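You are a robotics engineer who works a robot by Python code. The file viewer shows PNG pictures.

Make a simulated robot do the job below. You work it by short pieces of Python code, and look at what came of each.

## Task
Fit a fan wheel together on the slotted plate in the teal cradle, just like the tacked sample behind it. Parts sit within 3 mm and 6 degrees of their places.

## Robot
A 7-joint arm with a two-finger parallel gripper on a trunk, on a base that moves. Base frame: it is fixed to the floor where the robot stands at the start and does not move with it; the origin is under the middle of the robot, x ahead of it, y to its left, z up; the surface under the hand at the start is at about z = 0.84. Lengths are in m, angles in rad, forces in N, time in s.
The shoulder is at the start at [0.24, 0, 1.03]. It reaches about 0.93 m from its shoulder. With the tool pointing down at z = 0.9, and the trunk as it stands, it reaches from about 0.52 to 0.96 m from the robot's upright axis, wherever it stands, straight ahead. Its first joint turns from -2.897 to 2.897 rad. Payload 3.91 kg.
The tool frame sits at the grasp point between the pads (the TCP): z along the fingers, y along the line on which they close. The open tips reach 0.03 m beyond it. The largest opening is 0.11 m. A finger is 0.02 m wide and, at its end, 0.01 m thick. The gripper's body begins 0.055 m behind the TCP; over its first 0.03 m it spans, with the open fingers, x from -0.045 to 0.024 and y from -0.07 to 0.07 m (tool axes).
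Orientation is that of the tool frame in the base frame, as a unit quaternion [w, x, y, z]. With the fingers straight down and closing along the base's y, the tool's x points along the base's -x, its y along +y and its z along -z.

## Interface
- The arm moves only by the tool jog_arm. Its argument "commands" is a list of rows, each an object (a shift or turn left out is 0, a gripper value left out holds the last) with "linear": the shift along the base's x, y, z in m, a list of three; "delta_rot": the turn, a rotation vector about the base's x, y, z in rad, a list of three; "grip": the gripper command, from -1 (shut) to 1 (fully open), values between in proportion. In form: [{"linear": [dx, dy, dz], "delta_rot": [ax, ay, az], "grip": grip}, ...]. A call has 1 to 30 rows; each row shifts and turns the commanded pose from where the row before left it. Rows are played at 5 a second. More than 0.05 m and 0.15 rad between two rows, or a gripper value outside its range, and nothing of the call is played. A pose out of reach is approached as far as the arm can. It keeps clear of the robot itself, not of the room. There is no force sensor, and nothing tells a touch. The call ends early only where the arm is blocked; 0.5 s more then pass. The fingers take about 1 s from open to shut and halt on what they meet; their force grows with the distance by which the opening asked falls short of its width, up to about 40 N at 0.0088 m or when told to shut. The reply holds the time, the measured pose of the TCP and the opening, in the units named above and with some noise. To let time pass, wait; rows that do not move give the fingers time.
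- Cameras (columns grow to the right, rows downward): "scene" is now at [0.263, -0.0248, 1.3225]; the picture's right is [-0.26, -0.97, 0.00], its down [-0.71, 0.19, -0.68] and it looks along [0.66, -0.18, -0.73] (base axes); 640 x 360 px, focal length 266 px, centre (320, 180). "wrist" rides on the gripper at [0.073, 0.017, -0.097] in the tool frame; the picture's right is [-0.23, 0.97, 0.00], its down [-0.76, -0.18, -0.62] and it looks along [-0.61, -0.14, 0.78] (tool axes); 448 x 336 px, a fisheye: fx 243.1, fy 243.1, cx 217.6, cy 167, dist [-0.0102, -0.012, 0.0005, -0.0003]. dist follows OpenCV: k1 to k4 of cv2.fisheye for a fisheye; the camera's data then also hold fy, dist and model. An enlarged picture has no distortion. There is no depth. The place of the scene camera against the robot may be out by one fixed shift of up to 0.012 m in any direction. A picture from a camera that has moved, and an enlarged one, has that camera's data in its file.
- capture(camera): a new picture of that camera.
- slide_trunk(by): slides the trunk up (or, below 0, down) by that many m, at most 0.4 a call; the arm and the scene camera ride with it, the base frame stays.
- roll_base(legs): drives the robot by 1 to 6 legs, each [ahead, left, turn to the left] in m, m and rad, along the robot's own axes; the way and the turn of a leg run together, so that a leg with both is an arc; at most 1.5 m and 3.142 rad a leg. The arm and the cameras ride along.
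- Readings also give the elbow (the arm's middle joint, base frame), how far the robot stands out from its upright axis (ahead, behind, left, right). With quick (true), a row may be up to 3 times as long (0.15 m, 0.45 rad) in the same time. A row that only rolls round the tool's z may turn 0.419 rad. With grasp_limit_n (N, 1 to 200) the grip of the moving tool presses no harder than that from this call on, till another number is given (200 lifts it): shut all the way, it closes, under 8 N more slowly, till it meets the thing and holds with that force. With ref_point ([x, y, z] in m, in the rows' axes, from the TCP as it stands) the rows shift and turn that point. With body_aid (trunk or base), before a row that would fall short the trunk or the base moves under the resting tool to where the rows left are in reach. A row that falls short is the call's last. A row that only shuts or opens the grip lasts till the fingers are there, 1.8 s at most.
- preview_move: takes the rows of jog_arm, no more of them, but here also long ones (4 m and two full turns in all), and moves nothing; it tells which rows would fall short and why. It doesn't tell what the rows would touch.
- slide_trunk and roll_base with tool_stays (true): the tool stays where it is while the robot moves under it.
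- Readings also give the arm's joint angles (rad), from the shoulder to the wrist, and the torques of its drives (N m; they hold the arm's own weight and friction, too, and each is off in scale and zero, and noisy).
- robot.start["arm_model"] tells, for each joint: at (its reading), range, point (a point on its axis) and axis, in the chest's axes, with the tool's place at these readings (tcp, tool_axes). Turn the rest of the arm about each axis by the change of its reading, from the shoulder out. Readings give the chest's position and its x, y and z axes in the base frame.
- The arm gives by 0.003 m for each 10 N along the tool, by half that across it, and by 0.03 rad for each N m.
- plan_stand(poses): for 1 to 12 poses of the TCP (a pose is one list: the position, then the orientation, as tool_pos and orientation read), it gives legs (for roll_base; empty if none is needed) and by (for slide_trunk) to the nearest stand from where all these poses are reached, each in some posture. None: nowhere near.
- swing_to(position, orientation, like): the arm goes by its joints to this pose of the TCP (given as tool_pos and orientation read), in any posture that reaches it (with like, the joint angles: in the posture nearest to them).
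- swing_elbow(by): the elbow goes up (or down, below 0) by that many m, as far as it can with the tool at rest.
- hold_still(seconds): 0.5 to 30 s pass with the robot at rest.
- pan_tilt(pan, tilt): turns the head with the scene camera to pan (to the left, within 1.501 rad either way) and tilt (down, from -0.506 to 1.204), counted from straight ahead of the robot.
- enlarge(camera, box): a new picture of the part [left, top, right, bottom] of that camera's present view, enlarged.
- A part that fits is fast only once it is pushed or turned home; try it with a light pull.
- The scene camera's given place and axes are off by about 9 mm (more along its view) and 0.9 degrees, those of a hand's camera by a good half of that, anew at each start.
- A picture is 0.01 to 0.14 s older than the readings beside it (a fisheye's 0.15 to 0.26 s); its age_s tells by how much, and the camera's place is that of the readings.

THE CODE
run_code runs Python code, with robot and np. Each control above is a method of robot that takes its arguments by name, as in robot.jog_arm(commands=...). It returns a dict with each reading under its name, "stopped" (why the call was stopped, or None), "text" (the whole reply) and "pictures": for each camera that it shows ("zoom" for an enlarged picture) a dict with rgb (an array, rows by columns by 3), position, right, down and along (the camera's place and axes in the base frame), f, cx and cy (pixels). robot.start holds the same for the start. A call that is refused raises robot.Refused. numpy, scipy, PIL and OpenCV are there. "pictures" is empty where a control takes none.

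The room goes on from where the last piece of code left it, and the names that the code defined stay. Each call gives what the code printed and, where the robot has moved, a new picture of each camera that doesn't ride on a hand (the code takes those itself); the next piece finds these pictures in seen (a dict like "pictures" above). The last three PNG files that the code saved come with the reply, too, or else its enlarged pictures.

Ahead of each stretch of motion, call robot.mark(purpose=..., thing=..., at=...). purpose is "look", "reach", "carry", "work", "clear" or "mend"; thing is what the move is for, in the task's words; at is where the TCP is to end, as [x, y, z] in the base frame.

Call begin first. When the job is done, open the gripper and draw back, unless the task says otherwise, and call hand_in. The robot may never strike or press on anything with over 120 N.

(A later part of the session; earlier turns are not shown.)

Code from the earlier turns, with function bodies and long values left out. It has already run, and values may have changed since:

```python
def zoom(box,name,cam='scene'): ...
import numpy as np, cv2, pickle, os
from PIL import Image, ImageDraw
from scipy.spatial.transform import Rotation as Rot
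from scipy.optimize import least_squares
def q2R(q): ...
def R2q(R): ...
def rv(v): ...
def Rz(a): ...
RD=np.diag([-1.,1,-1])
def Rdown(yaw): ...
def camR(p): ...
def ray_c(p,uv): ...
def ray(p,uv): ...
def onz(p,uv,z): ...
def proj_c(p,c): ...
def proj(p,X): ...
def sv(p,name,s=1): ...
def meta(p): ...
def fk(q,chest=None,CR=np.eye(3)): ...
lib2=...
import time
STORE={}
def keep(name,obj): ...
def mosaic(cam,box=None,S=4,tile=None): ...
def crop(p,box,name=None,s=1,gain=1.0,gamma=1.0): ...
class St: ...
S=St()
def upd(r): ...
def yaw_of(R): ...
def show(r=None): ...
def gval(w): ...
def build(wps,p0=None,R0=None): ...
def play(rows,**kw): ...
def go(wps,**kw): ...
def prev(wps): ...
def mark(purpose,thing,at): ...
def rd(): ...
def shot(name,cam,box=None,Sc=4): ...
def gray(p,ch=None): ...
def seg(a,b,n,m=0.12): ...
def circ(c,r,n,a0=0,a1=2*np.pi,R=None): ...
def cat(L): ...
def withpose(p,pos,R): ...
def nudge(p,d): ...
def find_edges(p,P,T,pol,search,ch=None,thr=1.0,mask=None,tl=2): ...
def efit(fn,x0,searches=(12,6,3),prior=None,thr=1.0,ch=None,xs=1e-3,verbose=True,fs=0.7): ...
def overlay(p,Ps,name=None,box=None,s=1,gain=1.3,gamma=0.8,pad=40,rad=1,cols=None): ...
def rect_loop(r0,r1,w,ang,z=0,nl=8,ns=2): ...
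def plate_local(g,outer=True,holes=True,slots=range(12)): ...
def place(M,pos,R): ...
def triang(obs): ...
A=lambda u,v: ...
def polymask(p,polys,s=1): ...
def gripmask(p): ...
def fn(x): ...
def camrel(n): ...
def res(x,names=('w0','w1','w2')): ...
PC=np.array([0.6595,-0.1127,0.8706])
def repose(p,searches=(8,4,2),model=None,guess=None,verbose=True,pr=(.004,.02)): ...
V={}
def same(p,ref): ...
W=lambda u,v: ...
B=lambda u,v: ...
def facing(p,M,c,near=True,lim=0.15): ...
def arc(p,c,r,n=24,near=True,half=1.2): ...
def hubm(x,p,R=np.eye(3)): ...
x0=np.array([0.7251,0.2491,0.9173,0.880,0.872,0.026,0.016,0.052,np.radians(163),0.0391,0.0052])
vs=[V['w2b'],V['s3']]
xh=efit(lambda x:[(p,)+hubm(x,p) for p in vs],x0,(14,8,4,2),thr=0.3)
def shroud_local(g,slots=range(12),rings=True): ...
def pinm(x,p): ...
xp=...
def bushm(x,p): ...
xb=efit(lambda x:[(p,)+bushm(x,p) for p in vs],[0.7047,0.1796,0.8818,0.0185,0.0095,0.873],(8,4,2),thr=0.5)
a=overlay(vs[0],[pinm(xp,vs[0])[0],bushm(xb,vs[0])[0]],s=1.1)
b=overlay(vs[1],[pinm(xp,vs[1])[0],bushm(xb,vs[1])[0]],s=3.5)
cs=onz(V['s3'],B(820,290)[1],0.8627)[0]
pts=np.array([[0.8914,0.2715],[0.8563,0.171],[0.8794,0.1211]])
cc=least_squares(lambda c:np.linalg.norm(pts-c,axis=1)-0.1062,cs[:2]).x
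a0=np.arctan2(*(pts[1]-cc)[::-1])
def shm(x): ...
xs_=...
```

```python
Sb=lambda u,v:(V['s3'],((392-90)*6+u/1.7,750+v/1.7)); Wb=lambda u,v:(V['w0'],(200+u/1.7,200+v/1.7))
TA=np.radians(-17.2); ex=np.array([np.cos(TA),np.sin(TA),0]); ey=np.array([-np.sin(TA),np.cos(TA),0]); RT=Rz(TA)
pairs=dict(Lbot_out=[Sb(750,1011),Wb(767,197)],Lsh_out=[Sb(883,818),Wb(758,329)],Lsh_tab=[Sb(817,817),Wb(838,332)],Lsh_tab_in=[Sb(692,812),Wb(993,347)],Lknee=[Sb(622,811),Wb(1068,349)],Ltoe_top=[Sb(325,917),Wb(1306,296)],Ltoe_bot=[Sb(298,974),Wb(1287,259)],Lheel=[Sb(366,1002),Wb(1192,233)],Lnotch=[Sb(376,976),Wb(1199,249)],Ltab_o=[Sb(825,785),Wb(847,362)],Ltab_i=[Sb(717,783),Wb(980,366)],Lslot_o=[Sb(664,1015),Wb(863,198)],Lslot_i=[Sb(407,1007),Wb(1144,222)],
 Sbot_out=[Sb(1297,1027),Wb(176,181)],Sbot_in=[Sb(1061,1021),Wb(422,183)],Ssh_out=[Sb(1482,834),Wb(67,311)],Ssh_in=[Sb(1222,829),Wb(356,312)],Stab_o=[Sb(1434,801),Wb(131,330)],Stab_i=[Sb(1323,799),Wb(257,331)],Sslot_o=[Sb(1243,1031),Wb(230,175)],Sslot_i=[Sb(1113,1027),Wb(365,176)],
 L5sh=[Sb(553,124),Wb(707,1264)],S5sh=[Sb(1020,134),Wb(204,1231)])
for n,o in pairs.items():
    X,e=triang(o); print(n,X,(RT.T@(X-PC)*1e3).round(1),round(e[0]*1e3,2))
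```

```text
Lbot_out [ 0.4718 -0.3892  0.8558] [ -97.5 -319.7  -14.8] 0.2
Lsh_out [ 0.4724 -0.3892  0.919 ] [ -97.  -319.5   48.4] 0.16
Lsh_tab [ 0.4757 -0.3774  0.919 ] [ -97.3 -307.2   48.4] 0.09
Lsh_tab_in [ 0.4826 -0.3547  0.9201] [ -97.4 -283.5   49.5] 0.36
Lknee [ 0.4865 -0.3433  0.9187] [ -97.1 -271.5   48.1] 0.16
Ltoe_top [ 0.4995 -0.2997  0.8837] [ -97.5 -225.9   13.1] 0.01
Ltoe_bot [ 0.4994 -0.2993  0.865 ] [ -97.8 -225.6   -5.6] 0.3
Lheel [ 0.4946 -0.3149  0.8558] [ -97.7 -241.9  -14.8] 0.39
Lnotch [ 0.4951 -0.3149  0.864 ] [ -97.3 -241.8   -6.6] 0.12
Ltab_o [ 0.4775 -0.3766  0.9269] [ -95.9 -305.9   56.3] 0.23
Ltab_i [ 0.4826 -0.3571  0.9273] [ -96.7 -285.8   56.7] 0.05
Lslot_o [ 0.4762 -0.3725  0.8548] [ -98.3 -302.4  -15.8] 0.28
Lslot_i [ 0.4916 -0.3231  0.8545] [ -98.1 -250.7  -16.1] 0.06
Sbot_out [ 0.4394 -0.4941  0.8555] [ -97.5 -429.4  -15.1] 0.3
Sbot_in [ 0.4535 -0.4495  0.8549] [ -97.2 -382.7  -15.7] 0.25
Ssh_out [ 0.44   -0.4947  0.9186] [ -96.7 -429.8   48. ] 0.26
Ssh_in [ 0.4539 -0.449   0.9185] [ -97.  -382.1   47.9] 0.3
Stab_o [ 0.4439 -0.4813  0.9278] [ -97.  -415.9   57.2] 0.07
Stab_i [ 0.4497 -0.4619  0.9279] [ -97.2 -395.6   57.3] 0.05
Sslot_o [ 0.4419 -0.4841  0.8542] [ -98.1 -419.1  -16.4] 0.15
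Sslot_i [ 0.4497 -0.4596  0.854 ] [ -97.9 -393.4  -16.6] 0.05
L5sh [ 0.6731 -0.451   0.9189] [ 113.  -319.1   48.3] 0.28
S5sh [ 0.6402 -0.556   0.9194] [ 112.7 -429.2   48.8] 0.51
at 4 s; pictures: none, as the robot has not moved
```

```python
lib5=r'''
from matplotlib.path import Path as MPath
def profile(kind,b,tab=False):
    ro,H,Ht,t0,t1,ch,rk,rt,zt,zn,rh,th=b[:12]
    top=[(ro,0),(ro,H),(t1,H),(t1,Ht-ch),(t1-ch,Ht),(t0+ch,Ht),(t0,Ht-ch),(t0,H),(rk,H)]
    if kind=='L': P=top+[(rt,zt),(rt,zn),(rh,zn),(rh,0)]
    else: P=top+[(rk,0)]
    if tab:
        a0,a1,d,c=TAB[kind]; P+=[(a0,0),(a0,-d+c),(a0+c,-d),(a1-c,-d),(a1,-d+c),(a1,0)]
    return np.array(P,float)
def inpoly(poly,Q):
    x,y=Q[:,0][:,None],Q[:,1][:,None]; a=poly[None]; b=np.roll(poly,-1,0)[None]
    c=((a[...,1]>y)!=(b[...,1]>y))&(x<(b[...,0]-a[...,0])*(y-a[...,1])/(b[...,1]-a[...,1]+1e-15)+a[...,0])
    return c.sum(1)%2==1
def hidden(cam,P,prisms,eps=3e-4):
    """prisms: (poly,th,pos,R): profile in local x,z; thickness along y"""
    h=np.zeros(len(P),bool)
    for poly,th,pos,R in prisms:
        c=R.T@(cam-pos); L=(P-pos)@R; D=c-L; dist=np.linalg.norm(D,axis=1)
        for y in np.linspace(-th/2,th/2,7):
            s=(y-L[:,1])/np.where(np.abs(D[:,1])<1e-9,1e-9,D[:,1]); Q=L+D*s[:,None]
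            h|=(s*dist>eps)&(s<1)&inpoly(poly,Q[:,[0,2]])
    return h
def prism_sel(poly,th,cam_l,step=0.004,creases=False,minlen=0.003,skip=()):
    """list of (i,side,t) on face edges and (i,2,t) on cross edges that are silhouettes for a camera at cam_l"""
    out=[]; n=len(poly); fr=[]
    for i in range(n):
        a,b=poly[i],poly[(i+1)%n]; d=b-a; nrm=np.array([d[1],-d[0]])
        fr.append(nrm@(cam_l[[0,2]]-a)>0)
    for i in range(n):
        a,b=poly[i],poly[(i+1)%n]; l=np.linalg.norm(b-a)
        if i in skip: continue
        if l>=minlen:
            k=max(1,int(l/step)); m=min(0.4,0.0012/l)
            for side in (-1,1):
                ff=side*cam_l[1]>th/2
                if ff!=fr[i] or (creases and ff and fr[i]):
                    for t in m+(1-2*m)*(np.arange(k)+.5)/k: out.append((i,side,t))
        if fr[i]!=fr[i-1]:
            d0=a-poly[i-1]; d1=b-a
            if d0[0]*d1[1]-d0[1]*d1[0]>0:
                for t in (.35,.5,.65): out.append((i,2,t))
    return np.array(out)
def prism_pts(poly,th,sel):
    i=sel[:,0].astype(int); a=poly[i]; b=poly[(i+1)%len(poly)]; cr=sel[:,1]==2; t=sel[:,2]
    q=np.where(cr[:,None],a,a+(b-a)*t[:,None]); y=np.where(cr,(t-.5)*th,sel[:,1]*th/2)
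    d=(b-a)/np.linalg.norm(b-a,axis=1)[:,None]
    T=np.where(cr[:,None],[[0,1,0]],np.c_[d[:,0],0*t,d[:,1]])
    return np.c_[q[:,0],y,q[:,1]],T,np.zeros(len(t))
'''
lib5=lib5.replace('from matplotlib.path import Path as MPath\n','')
open('lib5.py','w').write(lib5); exec(lib5)
BL=np.array([130,63.3,72.3,94,118,2,82,36.3,28,9,52.5,4.5])*1e-3
# rack frame: blade radial axis = -ey
RB0=Rz(TA-np.pi/2)
def rackpose(kind,i,d=np.zeros(4),zr=0.8555):
    yo=(-0.3196 if kind=='L' else -0.4296)+0.130
    pos=PC*[1,1,0]+RT@np.array([-0.0973+0.00225+0.042*i,yo,0])+[0,0,zr]
    R=RB0@rv([d[2],0,d[3]]); ref=np.array([0.106,0,0])
    return pos+RB0@(ref+np.array([d[0],d[1],0]))-R@ref,R
keys=[(k,i) for k in 'LS' for i in range(6)]
vs=[V['w0'],V['s3'],V['w1']]
def mksel(b,D,zr):
    prs=[(profile(k,b),b[11])+rackpose(k,i,D[j],zr) for j,(k,i) in enumerate(keys)]; out=[]
    for p in vs:
        o=[]
        for pr in prs:
            cam=np.array(p['position']); sel=prism_sel(pr[0],pr[1],pr[3].T@(cam-pr[2]),skip=(len(pr[0])-1,))
            P=place(prism_pts(pr[0],pr[1],sel),pr[2],pr[3])[0]
            o.append(sel[~hidden(cam,P,prs,eps=1.5e-3)])
        out.append(o)
    return out
SEL=mksel(BL,np.zeros((12,4)),0.8555)
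def rackm(x):
    b=x[:12]; zr=x[12]; D=x[13:].reshape(12,4); out=[]
    prs=[(profile(k,b),b[11])+rackpose(k,i,D[j],zr) for j,(k,i) in enumerate(keys)]
    for p,o in zip(vs,SEL):
        out.append((p,)+cat([place(prism_pts(pr[0],pr[1],s),pr[2],pr[3])[:2]+(0,) for pr,s in zip(prs,o) if len(s)]))
    return out
x0=np.r_[BL,0.8555,np.zeros(48)]
sig=np.r_[1e-5,[.002]*4,.0005,[.002]*6,.0003,np.tile([.001,.001,.01,.005],12)]
t=time.time(); xr=efit(rackm,x0,(4,3,2),prior=lambda x:(x-x0)/sig*0.5,thr=0.8); print(time.time()-t)
print(xr[:13]*1e3); print(xr[13:].reshape(12,4)*[1e3,1e3,57.3,57.3])
M=rackm(xr); overlay(vs[0],M[0][1],'a.png',s=None); overlay(vs[1],M[1][1],'b.png',s=None)
```

```text
fit n [544, 514, 346] of [600, 545, 588] med px [0.48, 0.33, 0.19]
10.472193479537964
[130.      63.8134  72.8292  94.0194 117.8662   1.9525  82.1571  35.8899  27.6809   8.8103  52.038    4.415  855.5129]
[[-0.0313 -0.3472 -0.2579 -0.1589]
 [-0.0408 -0.0793  0.0299 -0.0791]
 [-0.1087 -0.0385 -0.0327 -0.0476]
 [-0.139   0.0894 -0.0203 -0.0231]
 [-0.1436  0.2616  0.1008  0.0091]
 [-0.1757  0.4591  0.2883  0.1828]
 [ 0.024  -0.2813 -0.215  -0.2232]
 [ 0.0374 -0.0667 -0.1039  0.1063]
 [-0.026   0.1028  0.1738  0.2296]
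 [ 0.0657  0.1888  0.0731  0.0628]
 [ 0.0313  0.203   0.0124  0.0647]
 [ 0.0164  0.1413 -0.0977  0.0667]]
at 4 s; pictures: a.png, b.png
```

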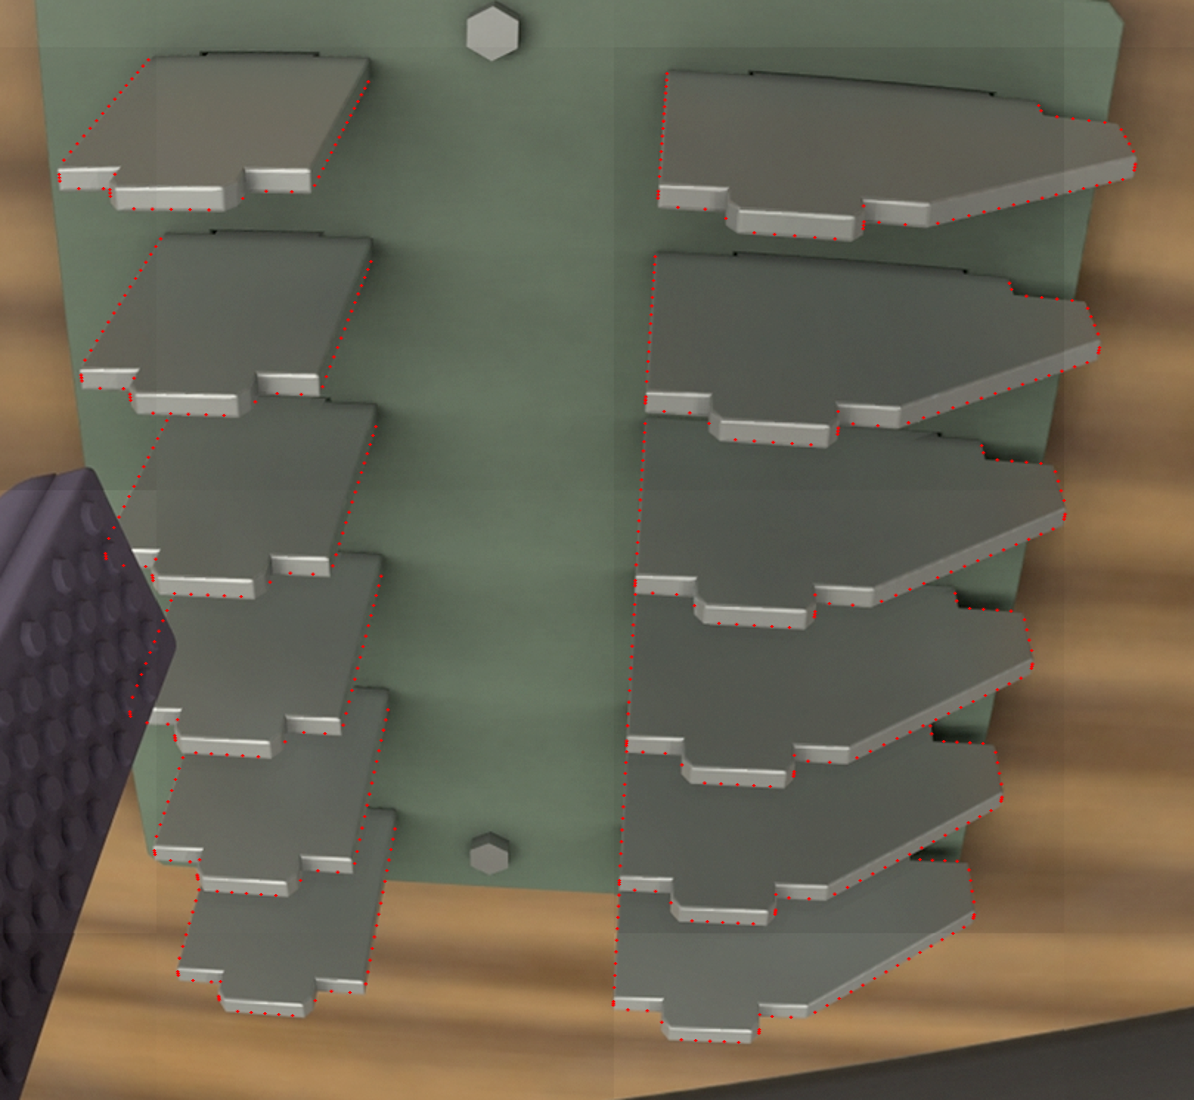

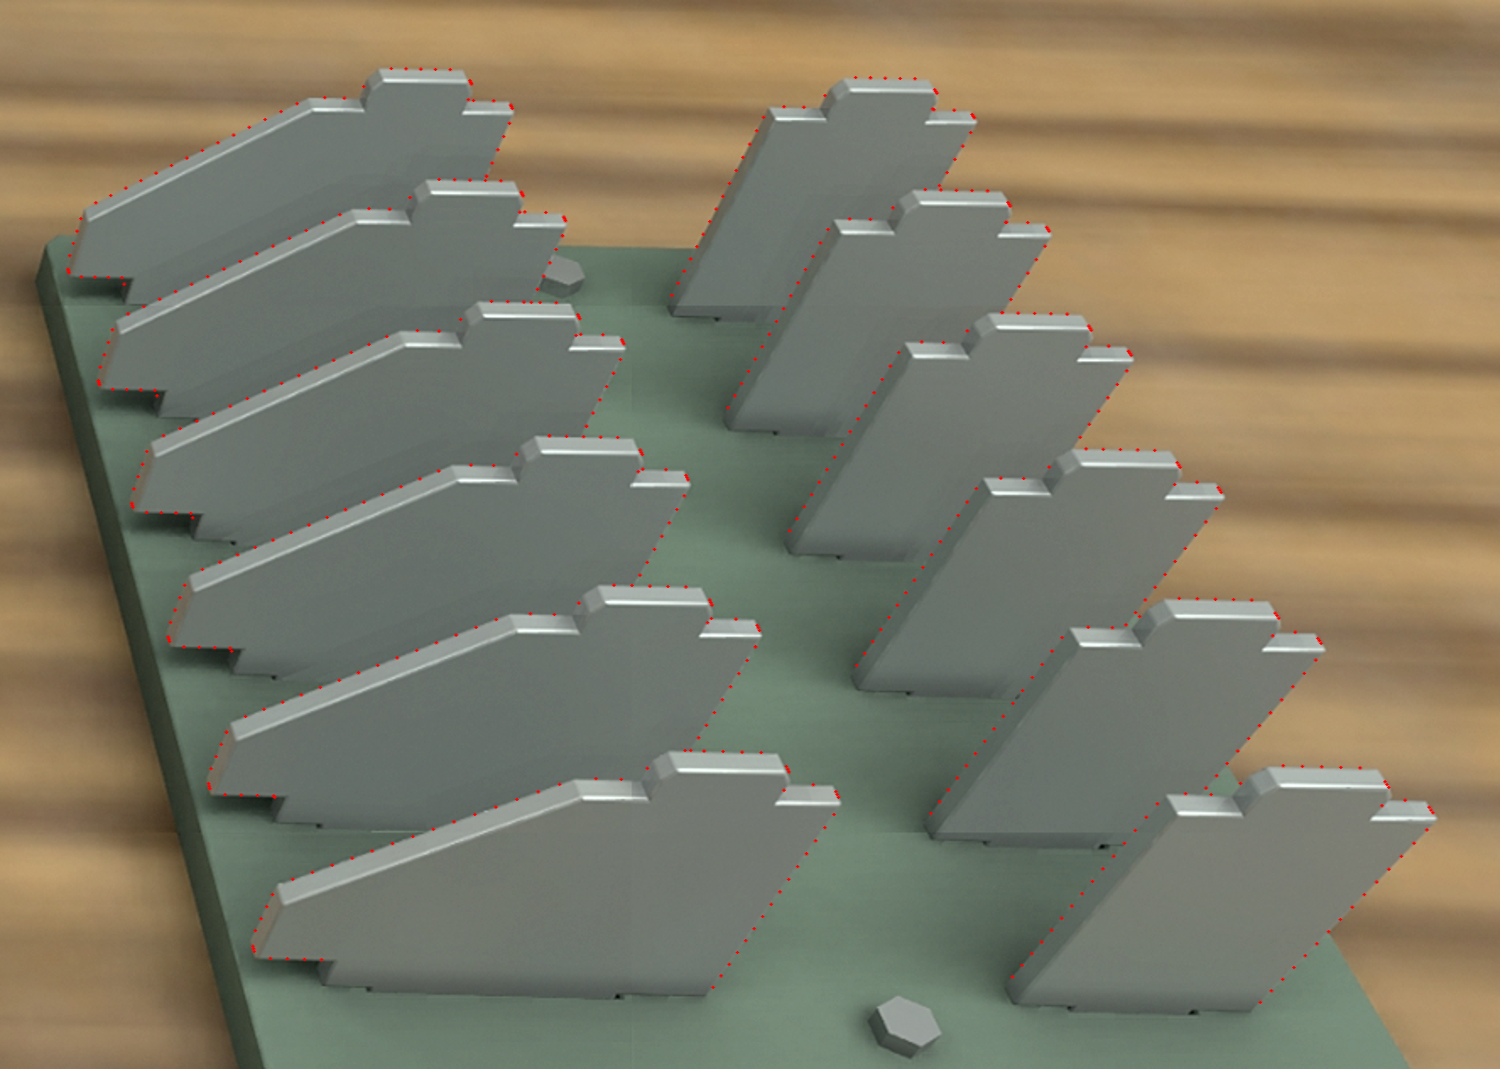

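```python
BL=xr[:12].copy(); RD_=xr[13:].reshape(12,4).copy()
m=shot('f0','wrist',[40,85,160,245],6); m2=shot('f1','wrist',[300,85,420,245],6)
crop(m,[0,0,720,960],'a.png',1.4,gain=2.2,gamma=.8); crop(m2,[0,0,720,960],'b.png',1.4,gain=2.2,gamma=.8)
for n in ('w0','w1','w2'):
    print(n,np.degrees(Rot.from_matrix(RD.T@camR(V[n])).as_rotvec()),np.degrees(Rot.from_matrix(RD.T@camR(STORE[n])).as_rotvec()),RD.T@(V[n]['position']-np.array(STORE[n].get('cp',[0.429,-0.371,1.1173]))))
Rn=np.array([[-0.23,0.97,0.0],[-0.76,-0.18,-0.62],[-0.61,-0.14,0.78]]).T; print(np.degrees(Rot.from_matrix(Rn).as_rotvec()))
```

```text
w0 [-27.4551 -34.0864  98.6871] [-27.2911 -34.597   98.7596] [ 0.0719  0.0184 -0.0979]
w1 [-27.0698 -34.1912  98.6813] [-27.1365 -34.5874  98.8336] [ 0.0735  0.0191 -0.0969]
w2 [-27.2896 -34.235   98.6471] [-27.1584 -34.6524  98.8795] [ 0.0723  0.0181 -0.0979]
[-27.4935 -34.5486  98.8882]
at 4 s; pictures: a.png, b.png
```

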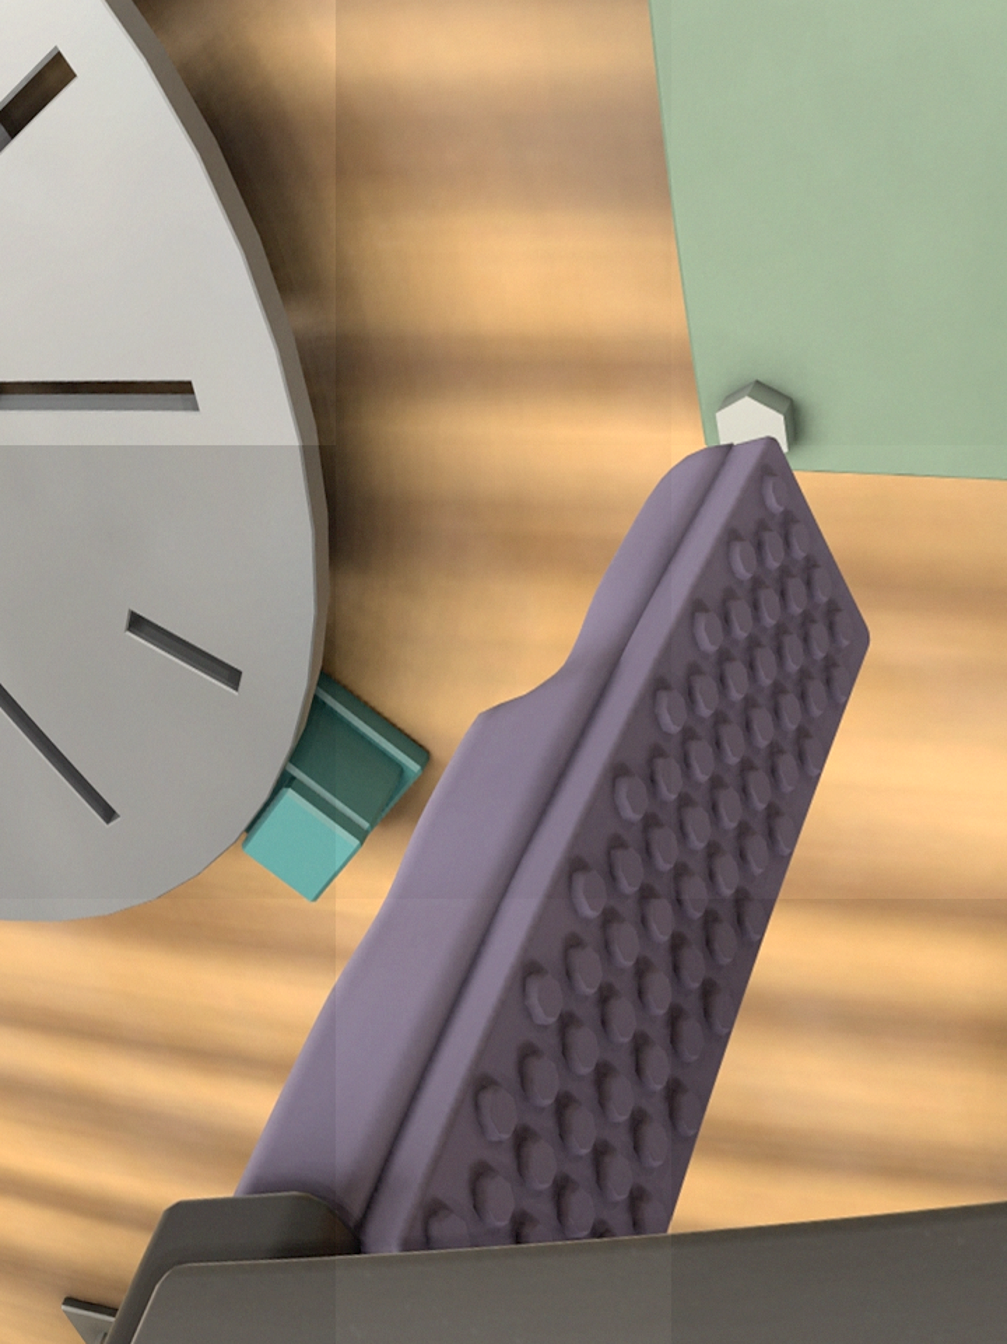

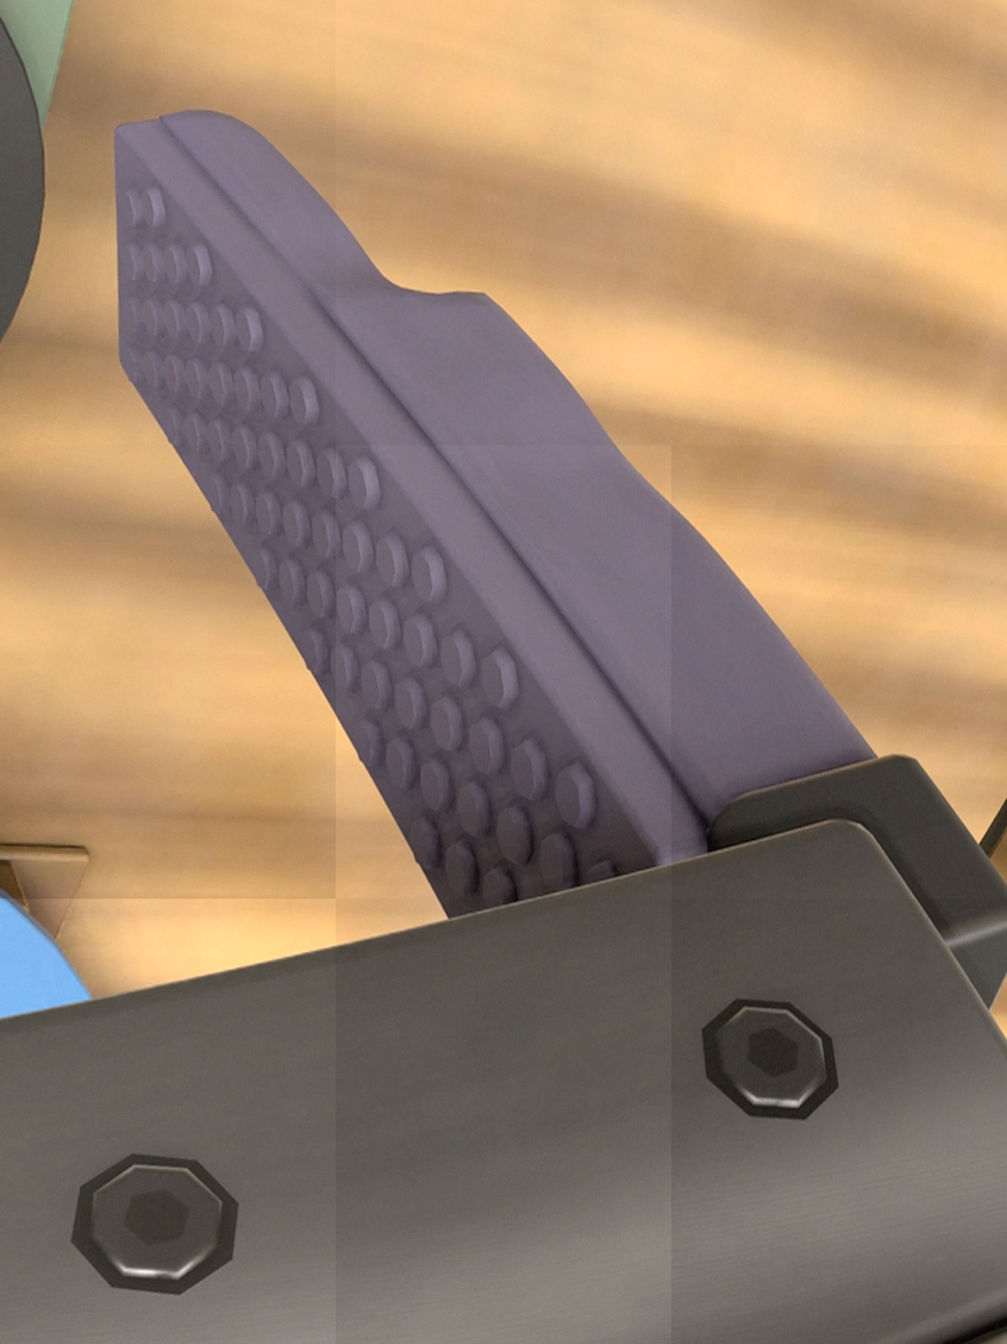

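```python
Rtc0=Rot.from_matrix([RD.T@camR(V[n]) for n in ('w0','w1','w2')]).mean().as_matrix(); ttc0=np.array([0.0726,0.0185,-0.0976])
def padm(side,w,a=0.01,e=0.0,zt=0.03):
    y=side*(w/2+e)
    return cat([seg([-a,y,zt],[a,y,zt],14,.1)+(0,),seg([-a,y,zt],[-a,y,-0.022],24,.06)+(0,),seg([a,y,zt],[a,y,-0.042],24,.06)+(0,)])
f0,f1=STORE['f0'],STORE['f1']
def cam_t(p,t,R): return withpose(p,t,R)
for p,uv,y in ((f0,[(775,437),(871,640),(400,1245),(670,1230)],-0.055),(f1,[(115,127),(121,360),(657,862),(450,917)],0.055)):
    q=cam_t(p,ttc0,Rtc0); d=ray(q,np.array(uv)/1.4); print(ttc0+d*((y-ttc0[1])/d[:,1])[:,None])
obs=[(f0,(775,437),[.01,-.055,.03]),(f0,(871,640),[-.01,-.055,.03]),(f1,(115,127),[.01,.055,.03]),(f1,(121,360),[-.01,.055,.03])]
s=least_squares(lambda x:np.concatenate([proj(cam_t(p,ttc0+x,Rtc0),X)[0]-np.array(uv)/1.4 for p,uv,X in obs]),np.zeros(3)); print(s.x,s.fun)
def fm(x): 
    t=ttc0+x[:3]; R=rv(x[3:6])@Rtc0
    return [(cam_t(f0,t,R),)+padm(-1,0.1101,x[6]),(cam_t(f1,t,R),)+padm(1,0.1101,x[6])]
xf=efit(fm,np.r_[s.x,0,0,0,0.01],(8,4,3),prior=lambda x:x[3:6]/0.003,thr=.3); print(xf,efit.sd)
M=fm(xf); a=overlay(M[0][0],M[0][1],box=[0,0,720,960],gain=2.2); b=overlay(M[1][0],M[1][1],box=[0,0,720,960],gain=2.2); Image.fromarray(np.hstack([a,b])).save('a.png')
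```

```text
[[ 0.0073 -0.055   0.0365]
 [-0.0133 -0.055   0.0362]
 [ 0.0071 -0.055  -0.0426]
 [-0.014  -0.055  -0.0252]]
[[ 0.0212  0.055   0.0084]
 [ 0.0052  0.055   0.0083]
 [ 0.0214  0.055  -0.0545]
 [ 0.0052  0.055  -0.0411]]
[-0.0032 -0.006   0.0042] [-1.7014 -5.3044  2.5629  1.3567 -0.562  -3.8214 -0.3764  7.9918]
fit n [62, 62] of [62, 62] med px [0.23, 0.71]
[-0.0029 -0.0058  0.0042 -0.0003 -0.0036  0.0024  0.0097] [0.0001 0.0002 0.0001 0.0006 0.0011 0.001  0.    ]
at 4 s; pictures: a.png
```

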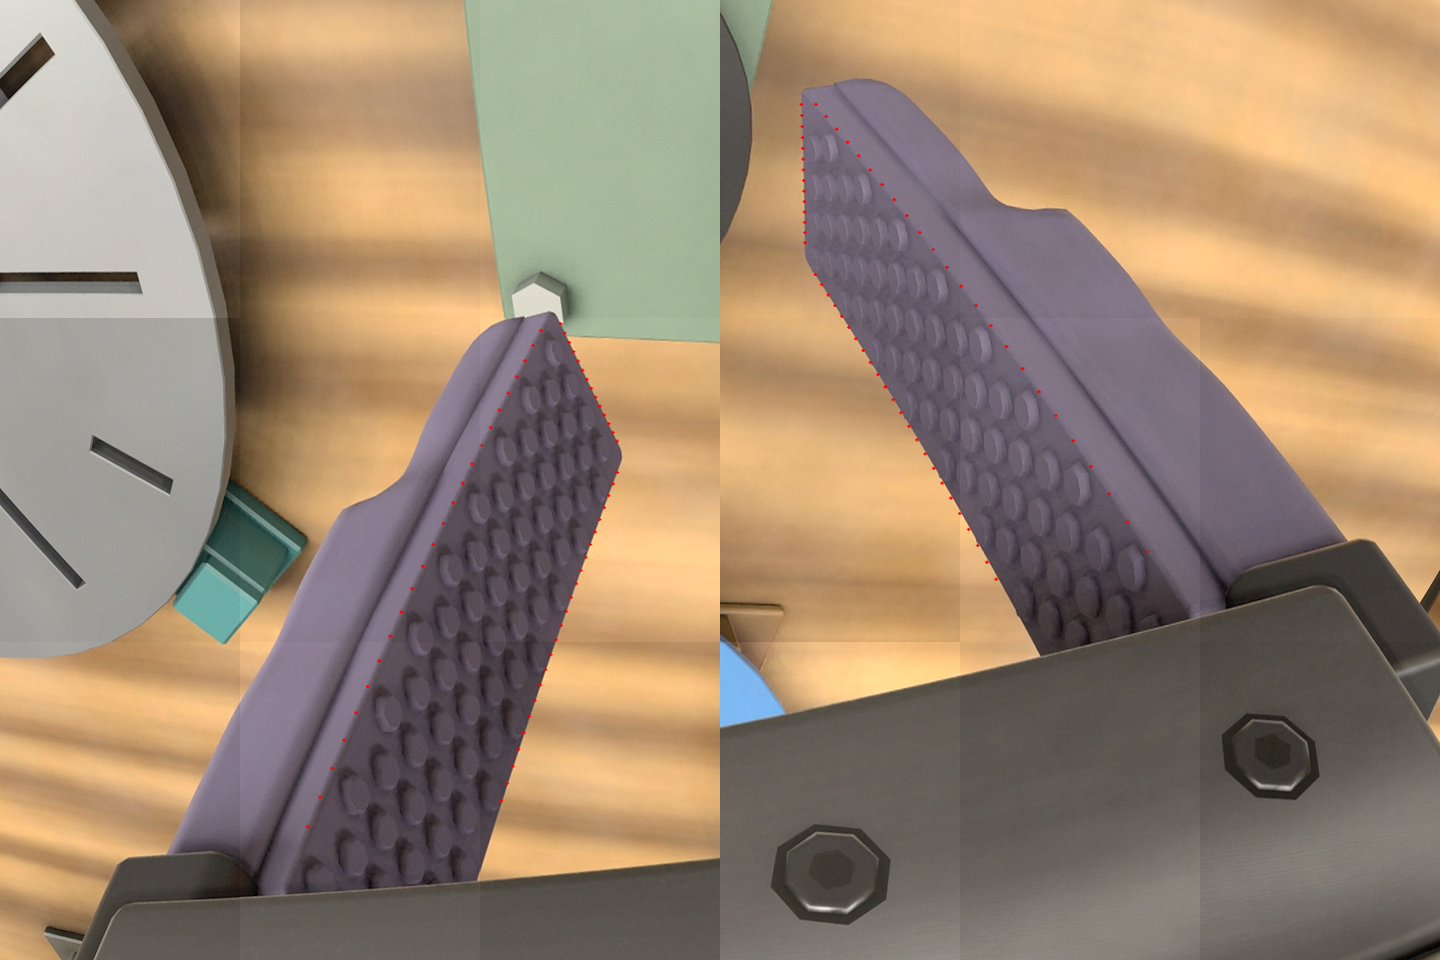

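```python
TTC=ttc0+xf[:3]; RTC=Rtc0.copy()
OFF=RD@(TTC-ttc0); print('OFF',OFF)
PC=PC+OFF
for n in V: V[n]['position']=V[n]['position']+OFF
xh[:2]+=OFF[:2]; xh[2:5]+=OFF[2]
xp[[0,2,4]]+=OFF[0]; xp[[1,3,5]]+=OFF[1]; xp[[6,8]]+=OFF[2]
xb[:3]+=OFF; xb[5]+=OFF[2]; xs_[:3]+=OFF; ZR=xr[12]+OFF[2]
print(PC,xh,xp,xb,xs_,ZR)
def tool_from(p): 
    R=camR(p)@RTC.T; return np.array(p['position'])-R@TTC,R
def cam_from(p,pos,R): return withpose(p,pos+R@TTC,R@RTC)
# check: pads seen by the scene camera
pos,R=tool_from(V['w2']); print(pos)
overlay(V['s3'],place(padm(-1,0.1101),pos,R)[0],'a.png',s=3,pad=60)
mark('reach','hub',[xh[0],xh[1],xh[3]+0.034])
r=go([dict(p=[xh[0],xh[1],0.955],w=0.074,v=0.03),dict(n=1)])
m=shot('w3','wrist',[60,0,400,240],5); sv(m,'b.png',0.8)
```

```text
OFF [ 0.0029 -0.0058 -0.0042]
[ 0.6624 -0.1185  0.8664] [0.7292 0.2437 0.9123 0.8766 0.8695 0.0248 0.0151 0.05   2.8382 0.0393 0.0054] [0.6576 0.2292 0.6443 0.1861 0.631  0.1431 0.881  0.007  0.869  0.0081] [0.7075 0.1738 0.8775 0.019  0.0101 0.8694] [0.9652 0.1855 0.8553 0.1867 0.0934 0.1194 0.0066 0.0802 0.1324] 0.8513339557951722
[0.6804 0.2096 1.0204]
t 5.2 stop None pos [0.7288 0.2441 0.9556] err_mm [-0.4  0.4  0.6] yaw -0.11 rot_err_deg [-0.23  0.23 -0.11] w 0.074
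   q [-1.258  1.761  1.424  1.557  1.375  1.719  2.817] tau [-0.3  17.99 -8.94 -1.43 -0.06 -0.19 -0.06] elbow [0.384, 0.3246, 1.1009] chest [0.1395, -0.0008, 1.0282] base [-0.0024, 0.0004, 0.002]
at 5 s; pictures: scene, a.png, b.png
```

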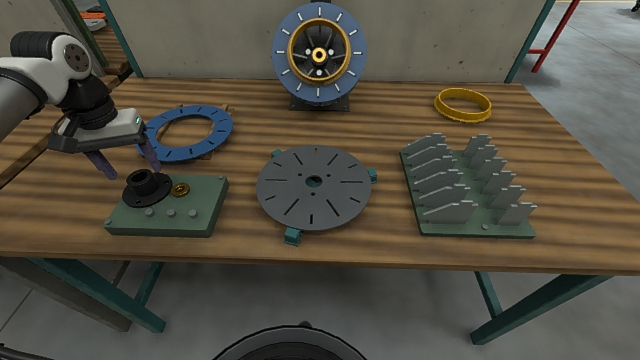

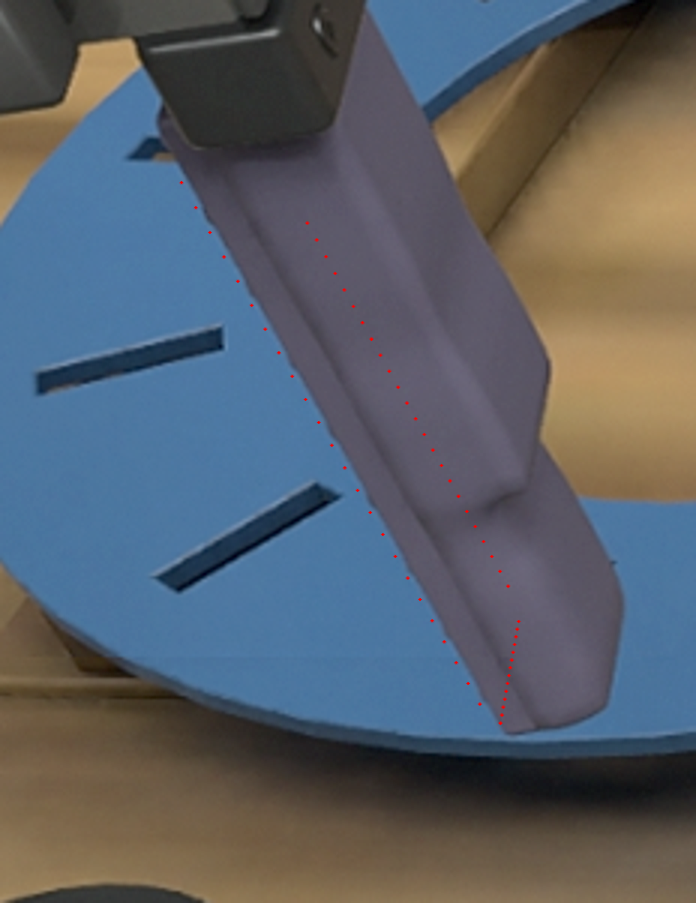

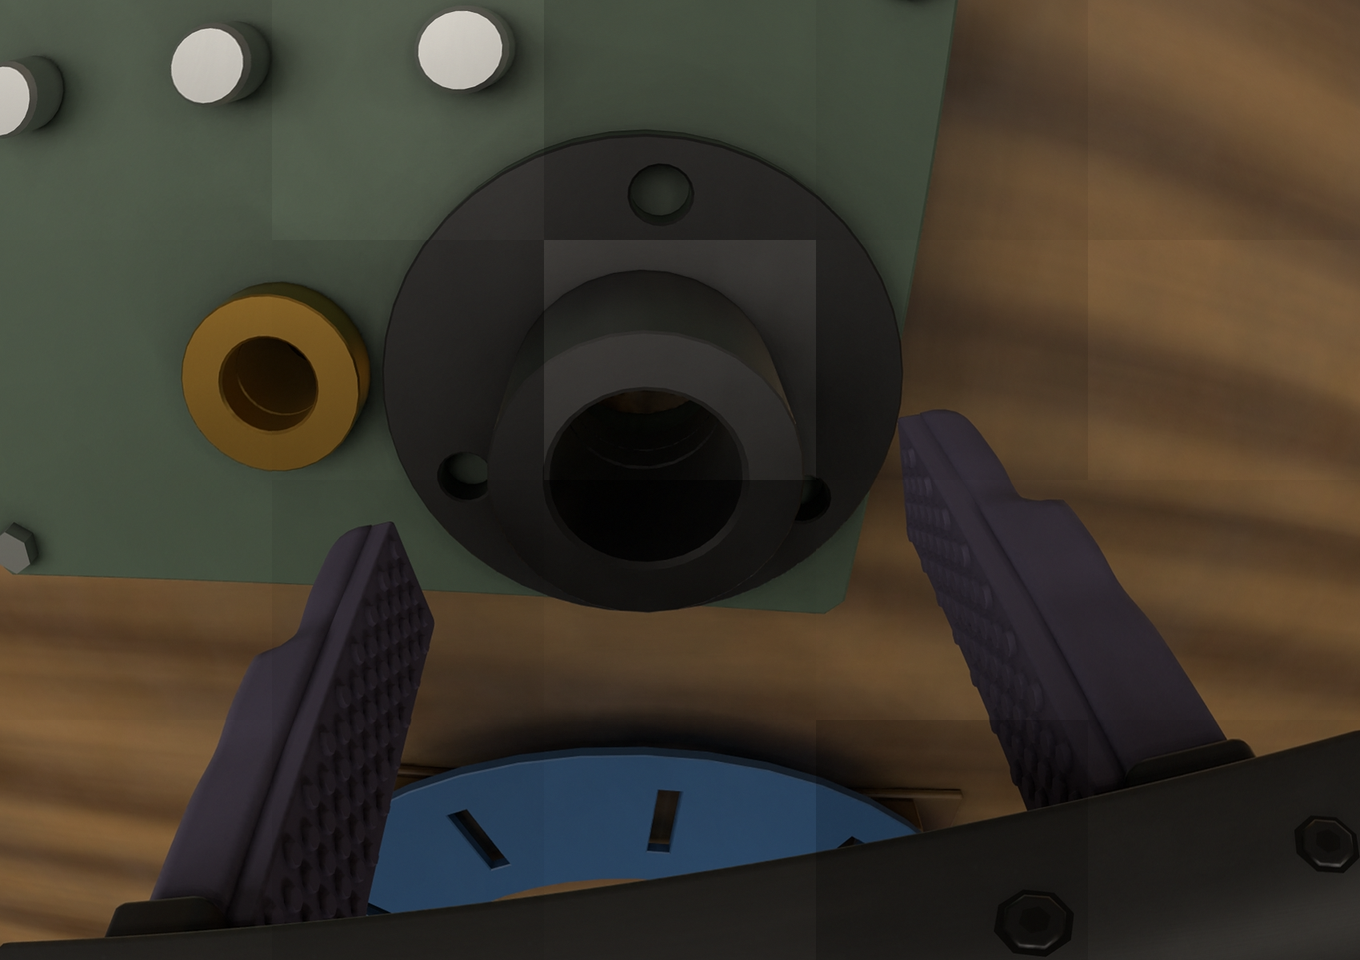

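```python
lib2=lib2.replace("img[y0:y1,x0:x1][m]=t[m]","""ref=img[y0:y1,x0:x1][m].astype(float); tt=t[m].astype(float)
            if len(tt): img[y0:y1,x0:x1][m]=np.clip(tt*(ref.mean(0)/np.maximum(tt.mean(0),1))*1.0,0,255).astype(np.uint8)""").replace("STORE={}","STORE=globals().get('STORE',{})")
open('lib2.py','w').write(lib2); exec(lib2)
w3=shot('w3','wrist',[60,0,400,240],5)
def fm(x): 
    t=ttc0+x[:3]; R=rv(x[3:6])@Rtc0
    return [(cam_t(f0,t,R),)+padm(-1,0.1101,x[6],x[7]),(cam_t(f1,t,R),)+padm(1,0.1101,x[6],x[7]),(cam_t(w3,t,R),)+padm(-1,0.074,x[6],x[7]),(cam_t(w3,t,R),)+padm(1,0.074,x[6],x[7])]
xf2=efit(fm,np.r_[xf,0],(8,4,3),prior=lambda x:x[3:6]/0.003,thr=.3); print(xf2,efit.sd)
M=fm(xf2); overlay(M[2][0],[M[2][1],M[3][1]],'a.png',s=None,gain=2.2)
def tray_model(p,parts=('hub','pins','bush','shroud')):
    L=[]
    if 'hub' in parts: L.append(hubm(xh,p))
    if 'pins' in parts: L+= [circ([xp[2*k],xp[2*k+1],xp[6]],xp[7],20)+(np.zeros(20),) for k in range(3)]
    if 'bush' in parts: L.append(bushm(xb,p))
    return tuple(np.concatenate([l[i] for l in L]) for i in range(3))
q=cam_from(w3,S.cp,S.cR); M=tray_model(q)
x=efit(lambda x:[(nudge(q,x),)+M],np.zeros(6),(12,6,3,2),prior=lambda x:x/np.r_[[.003]*3,[.004]*3],thr=.3); q=nudge(q,x)
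pos,R=tool_from(q); print('tool',pos,(pos-S.cp)*1e3,np.degrees(Rot.from_matrix(R@S.cR.T).as_rotvec()))
overlay(q,M[0],'b.png',s=None,gain=2)
```

```text
fit n [62, 62, 62, 62] of [62, 62, 62, 62] med px [0.12, 0.46, 0.15, 0.56]
[-0.002  -0.006   0.0024 -0.0022 -0.0029  0.0014  0.0099  0.0008] [0.0001 0.0001 0.0001 0.0004 0.0009 0.0005 0.     0.0001]
fit n [299] of [326] med px [0.39]
tool [0.7301 0.2443 0.9553] [0.897  0.553  0.3325] [-0.0666  0.0047 -0.0705]
at 5 s; pictures: a.png, b.png
```

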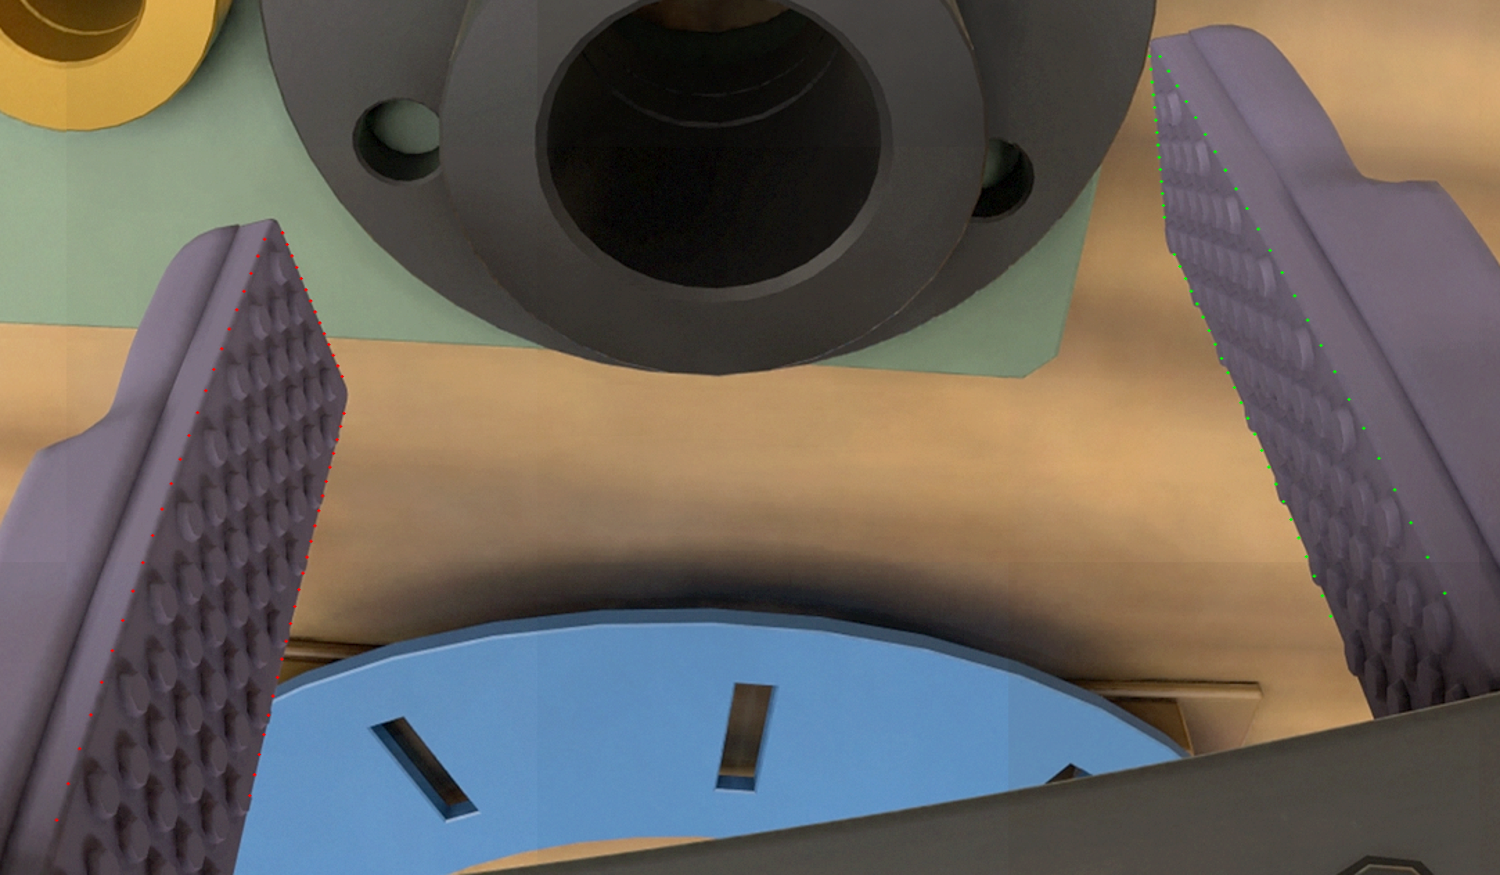

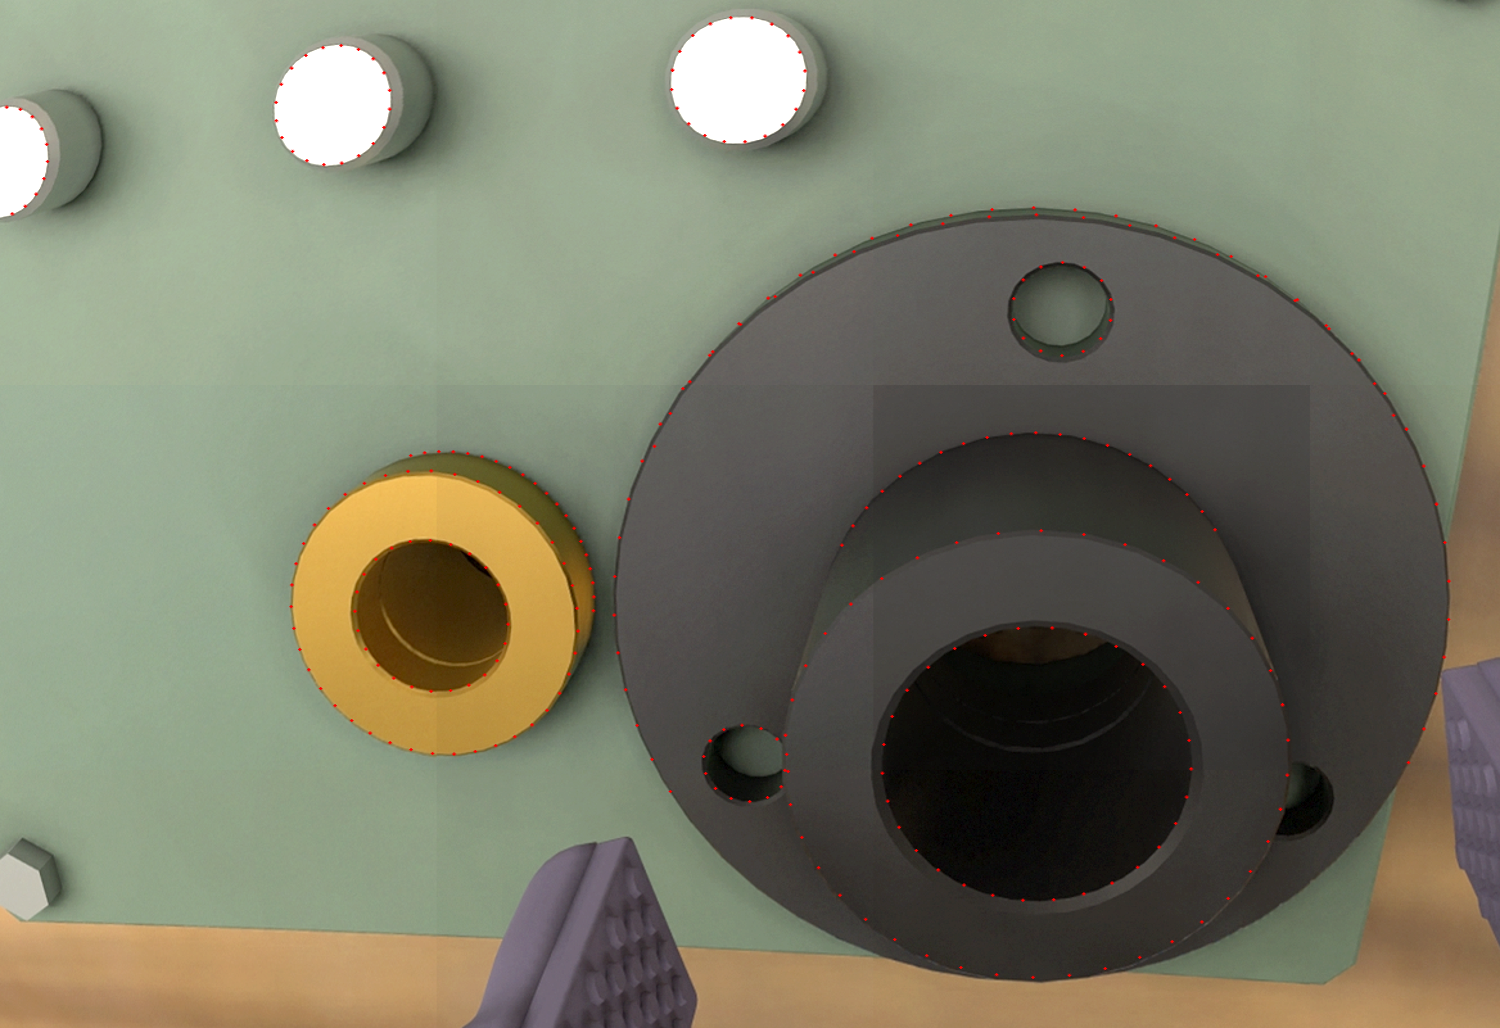

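```python
TTC=ttc0+xf2[:3]; RTC=rv(xf2[3:6])@Rtc0; V['w3']=q
V['w0']['cp']=np.array([0.429,-0.371,1.1173]); V['w0']['cR']=RD
E=[]
for n in ('w0','w1','w2','w3'):
    pos,R=tool_from(V[n]); E.append(pos-V[n]['cp']); print(n,(pos-V[n]['cp'])*1e3,np.degrees(Rot.from_matrix(R@RD.T).as_rotvec()))
def shift_world(OFF):
    global PC,ZR
    PC=PC+OFF
    for n in V: V[n]['position']=V[n]['position']+OFF
    xh[:2]+=OFF[:2]; xh[2:5]+=OFF[2]
    xp[[0,2,4]]+=OFF[0]; xp[[1,3,5]]+=OFF[1]; xp[[6,8]]+=OFF[2]
    xb[:3]+=OFF; xb[5]+=OFF[2]; xs_[:3]+=OFF; ZR+=OFF[2]
shift_world(-np.mean(E,0)); print(PC,xh)
pos,R=tool_from(V['w3']); err=pos-S.cp
tgt=np.array([xh[0],xh[1],xh[3]+0.035])-err; print(tgt,err)
mark('reach','hub',tgt)
r=go([dict(p=tgt,v=0.022),dict(w=0.0,n=1)])
w4=shot('w4','wrist',[60,0,400,240],5); sv(w4,'b.png',0.8)
```

```text
w0 [ 1.4911  0.2135 -1.6818] [0.0301 0.09   0.1149]
w1 [-0.4976  0.4091 -2.8663] [-0.2408  0.2917  0.046 ]
w2 [ 0.9908 -0.3783 -1.6314] [-0.1605  0.1181  0.0867]
w3 [ 1.5275  0.6152 -1.6626] [-0.1902  0.1714  0.0119]
[ 0.6615 -0.1187  0.8684] [0.7283 0.2435 0.9142 0.8786 0.8714 0.0248 0.0151 0.05   2.8382 0.0393 0.0054]
[0.7277 0.2431 0.9133] [0.0006 0.0004 0.0003]
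t 7.0 stop None pos [0.7269 0.2435 0.9133] err_mm [-0.8  0.4  0. ] yaw -0.11 rot_err_deg [-0.11  0.23 -0.11] w 0.0486
   q [-1.272  1.709  1.473  1.599  1.428  1.663  2.803] tau [-0.07 17.75 -8.93 -1.66 -0.1  -0.07 -0.03] elbow [0.3793, 0.3328, 1.0827] chest [0.1397, -0.0007, 1.0282] base [-0.0024, 0.0004, 0.002]
at 7 s; pictures: scene, b.png
```

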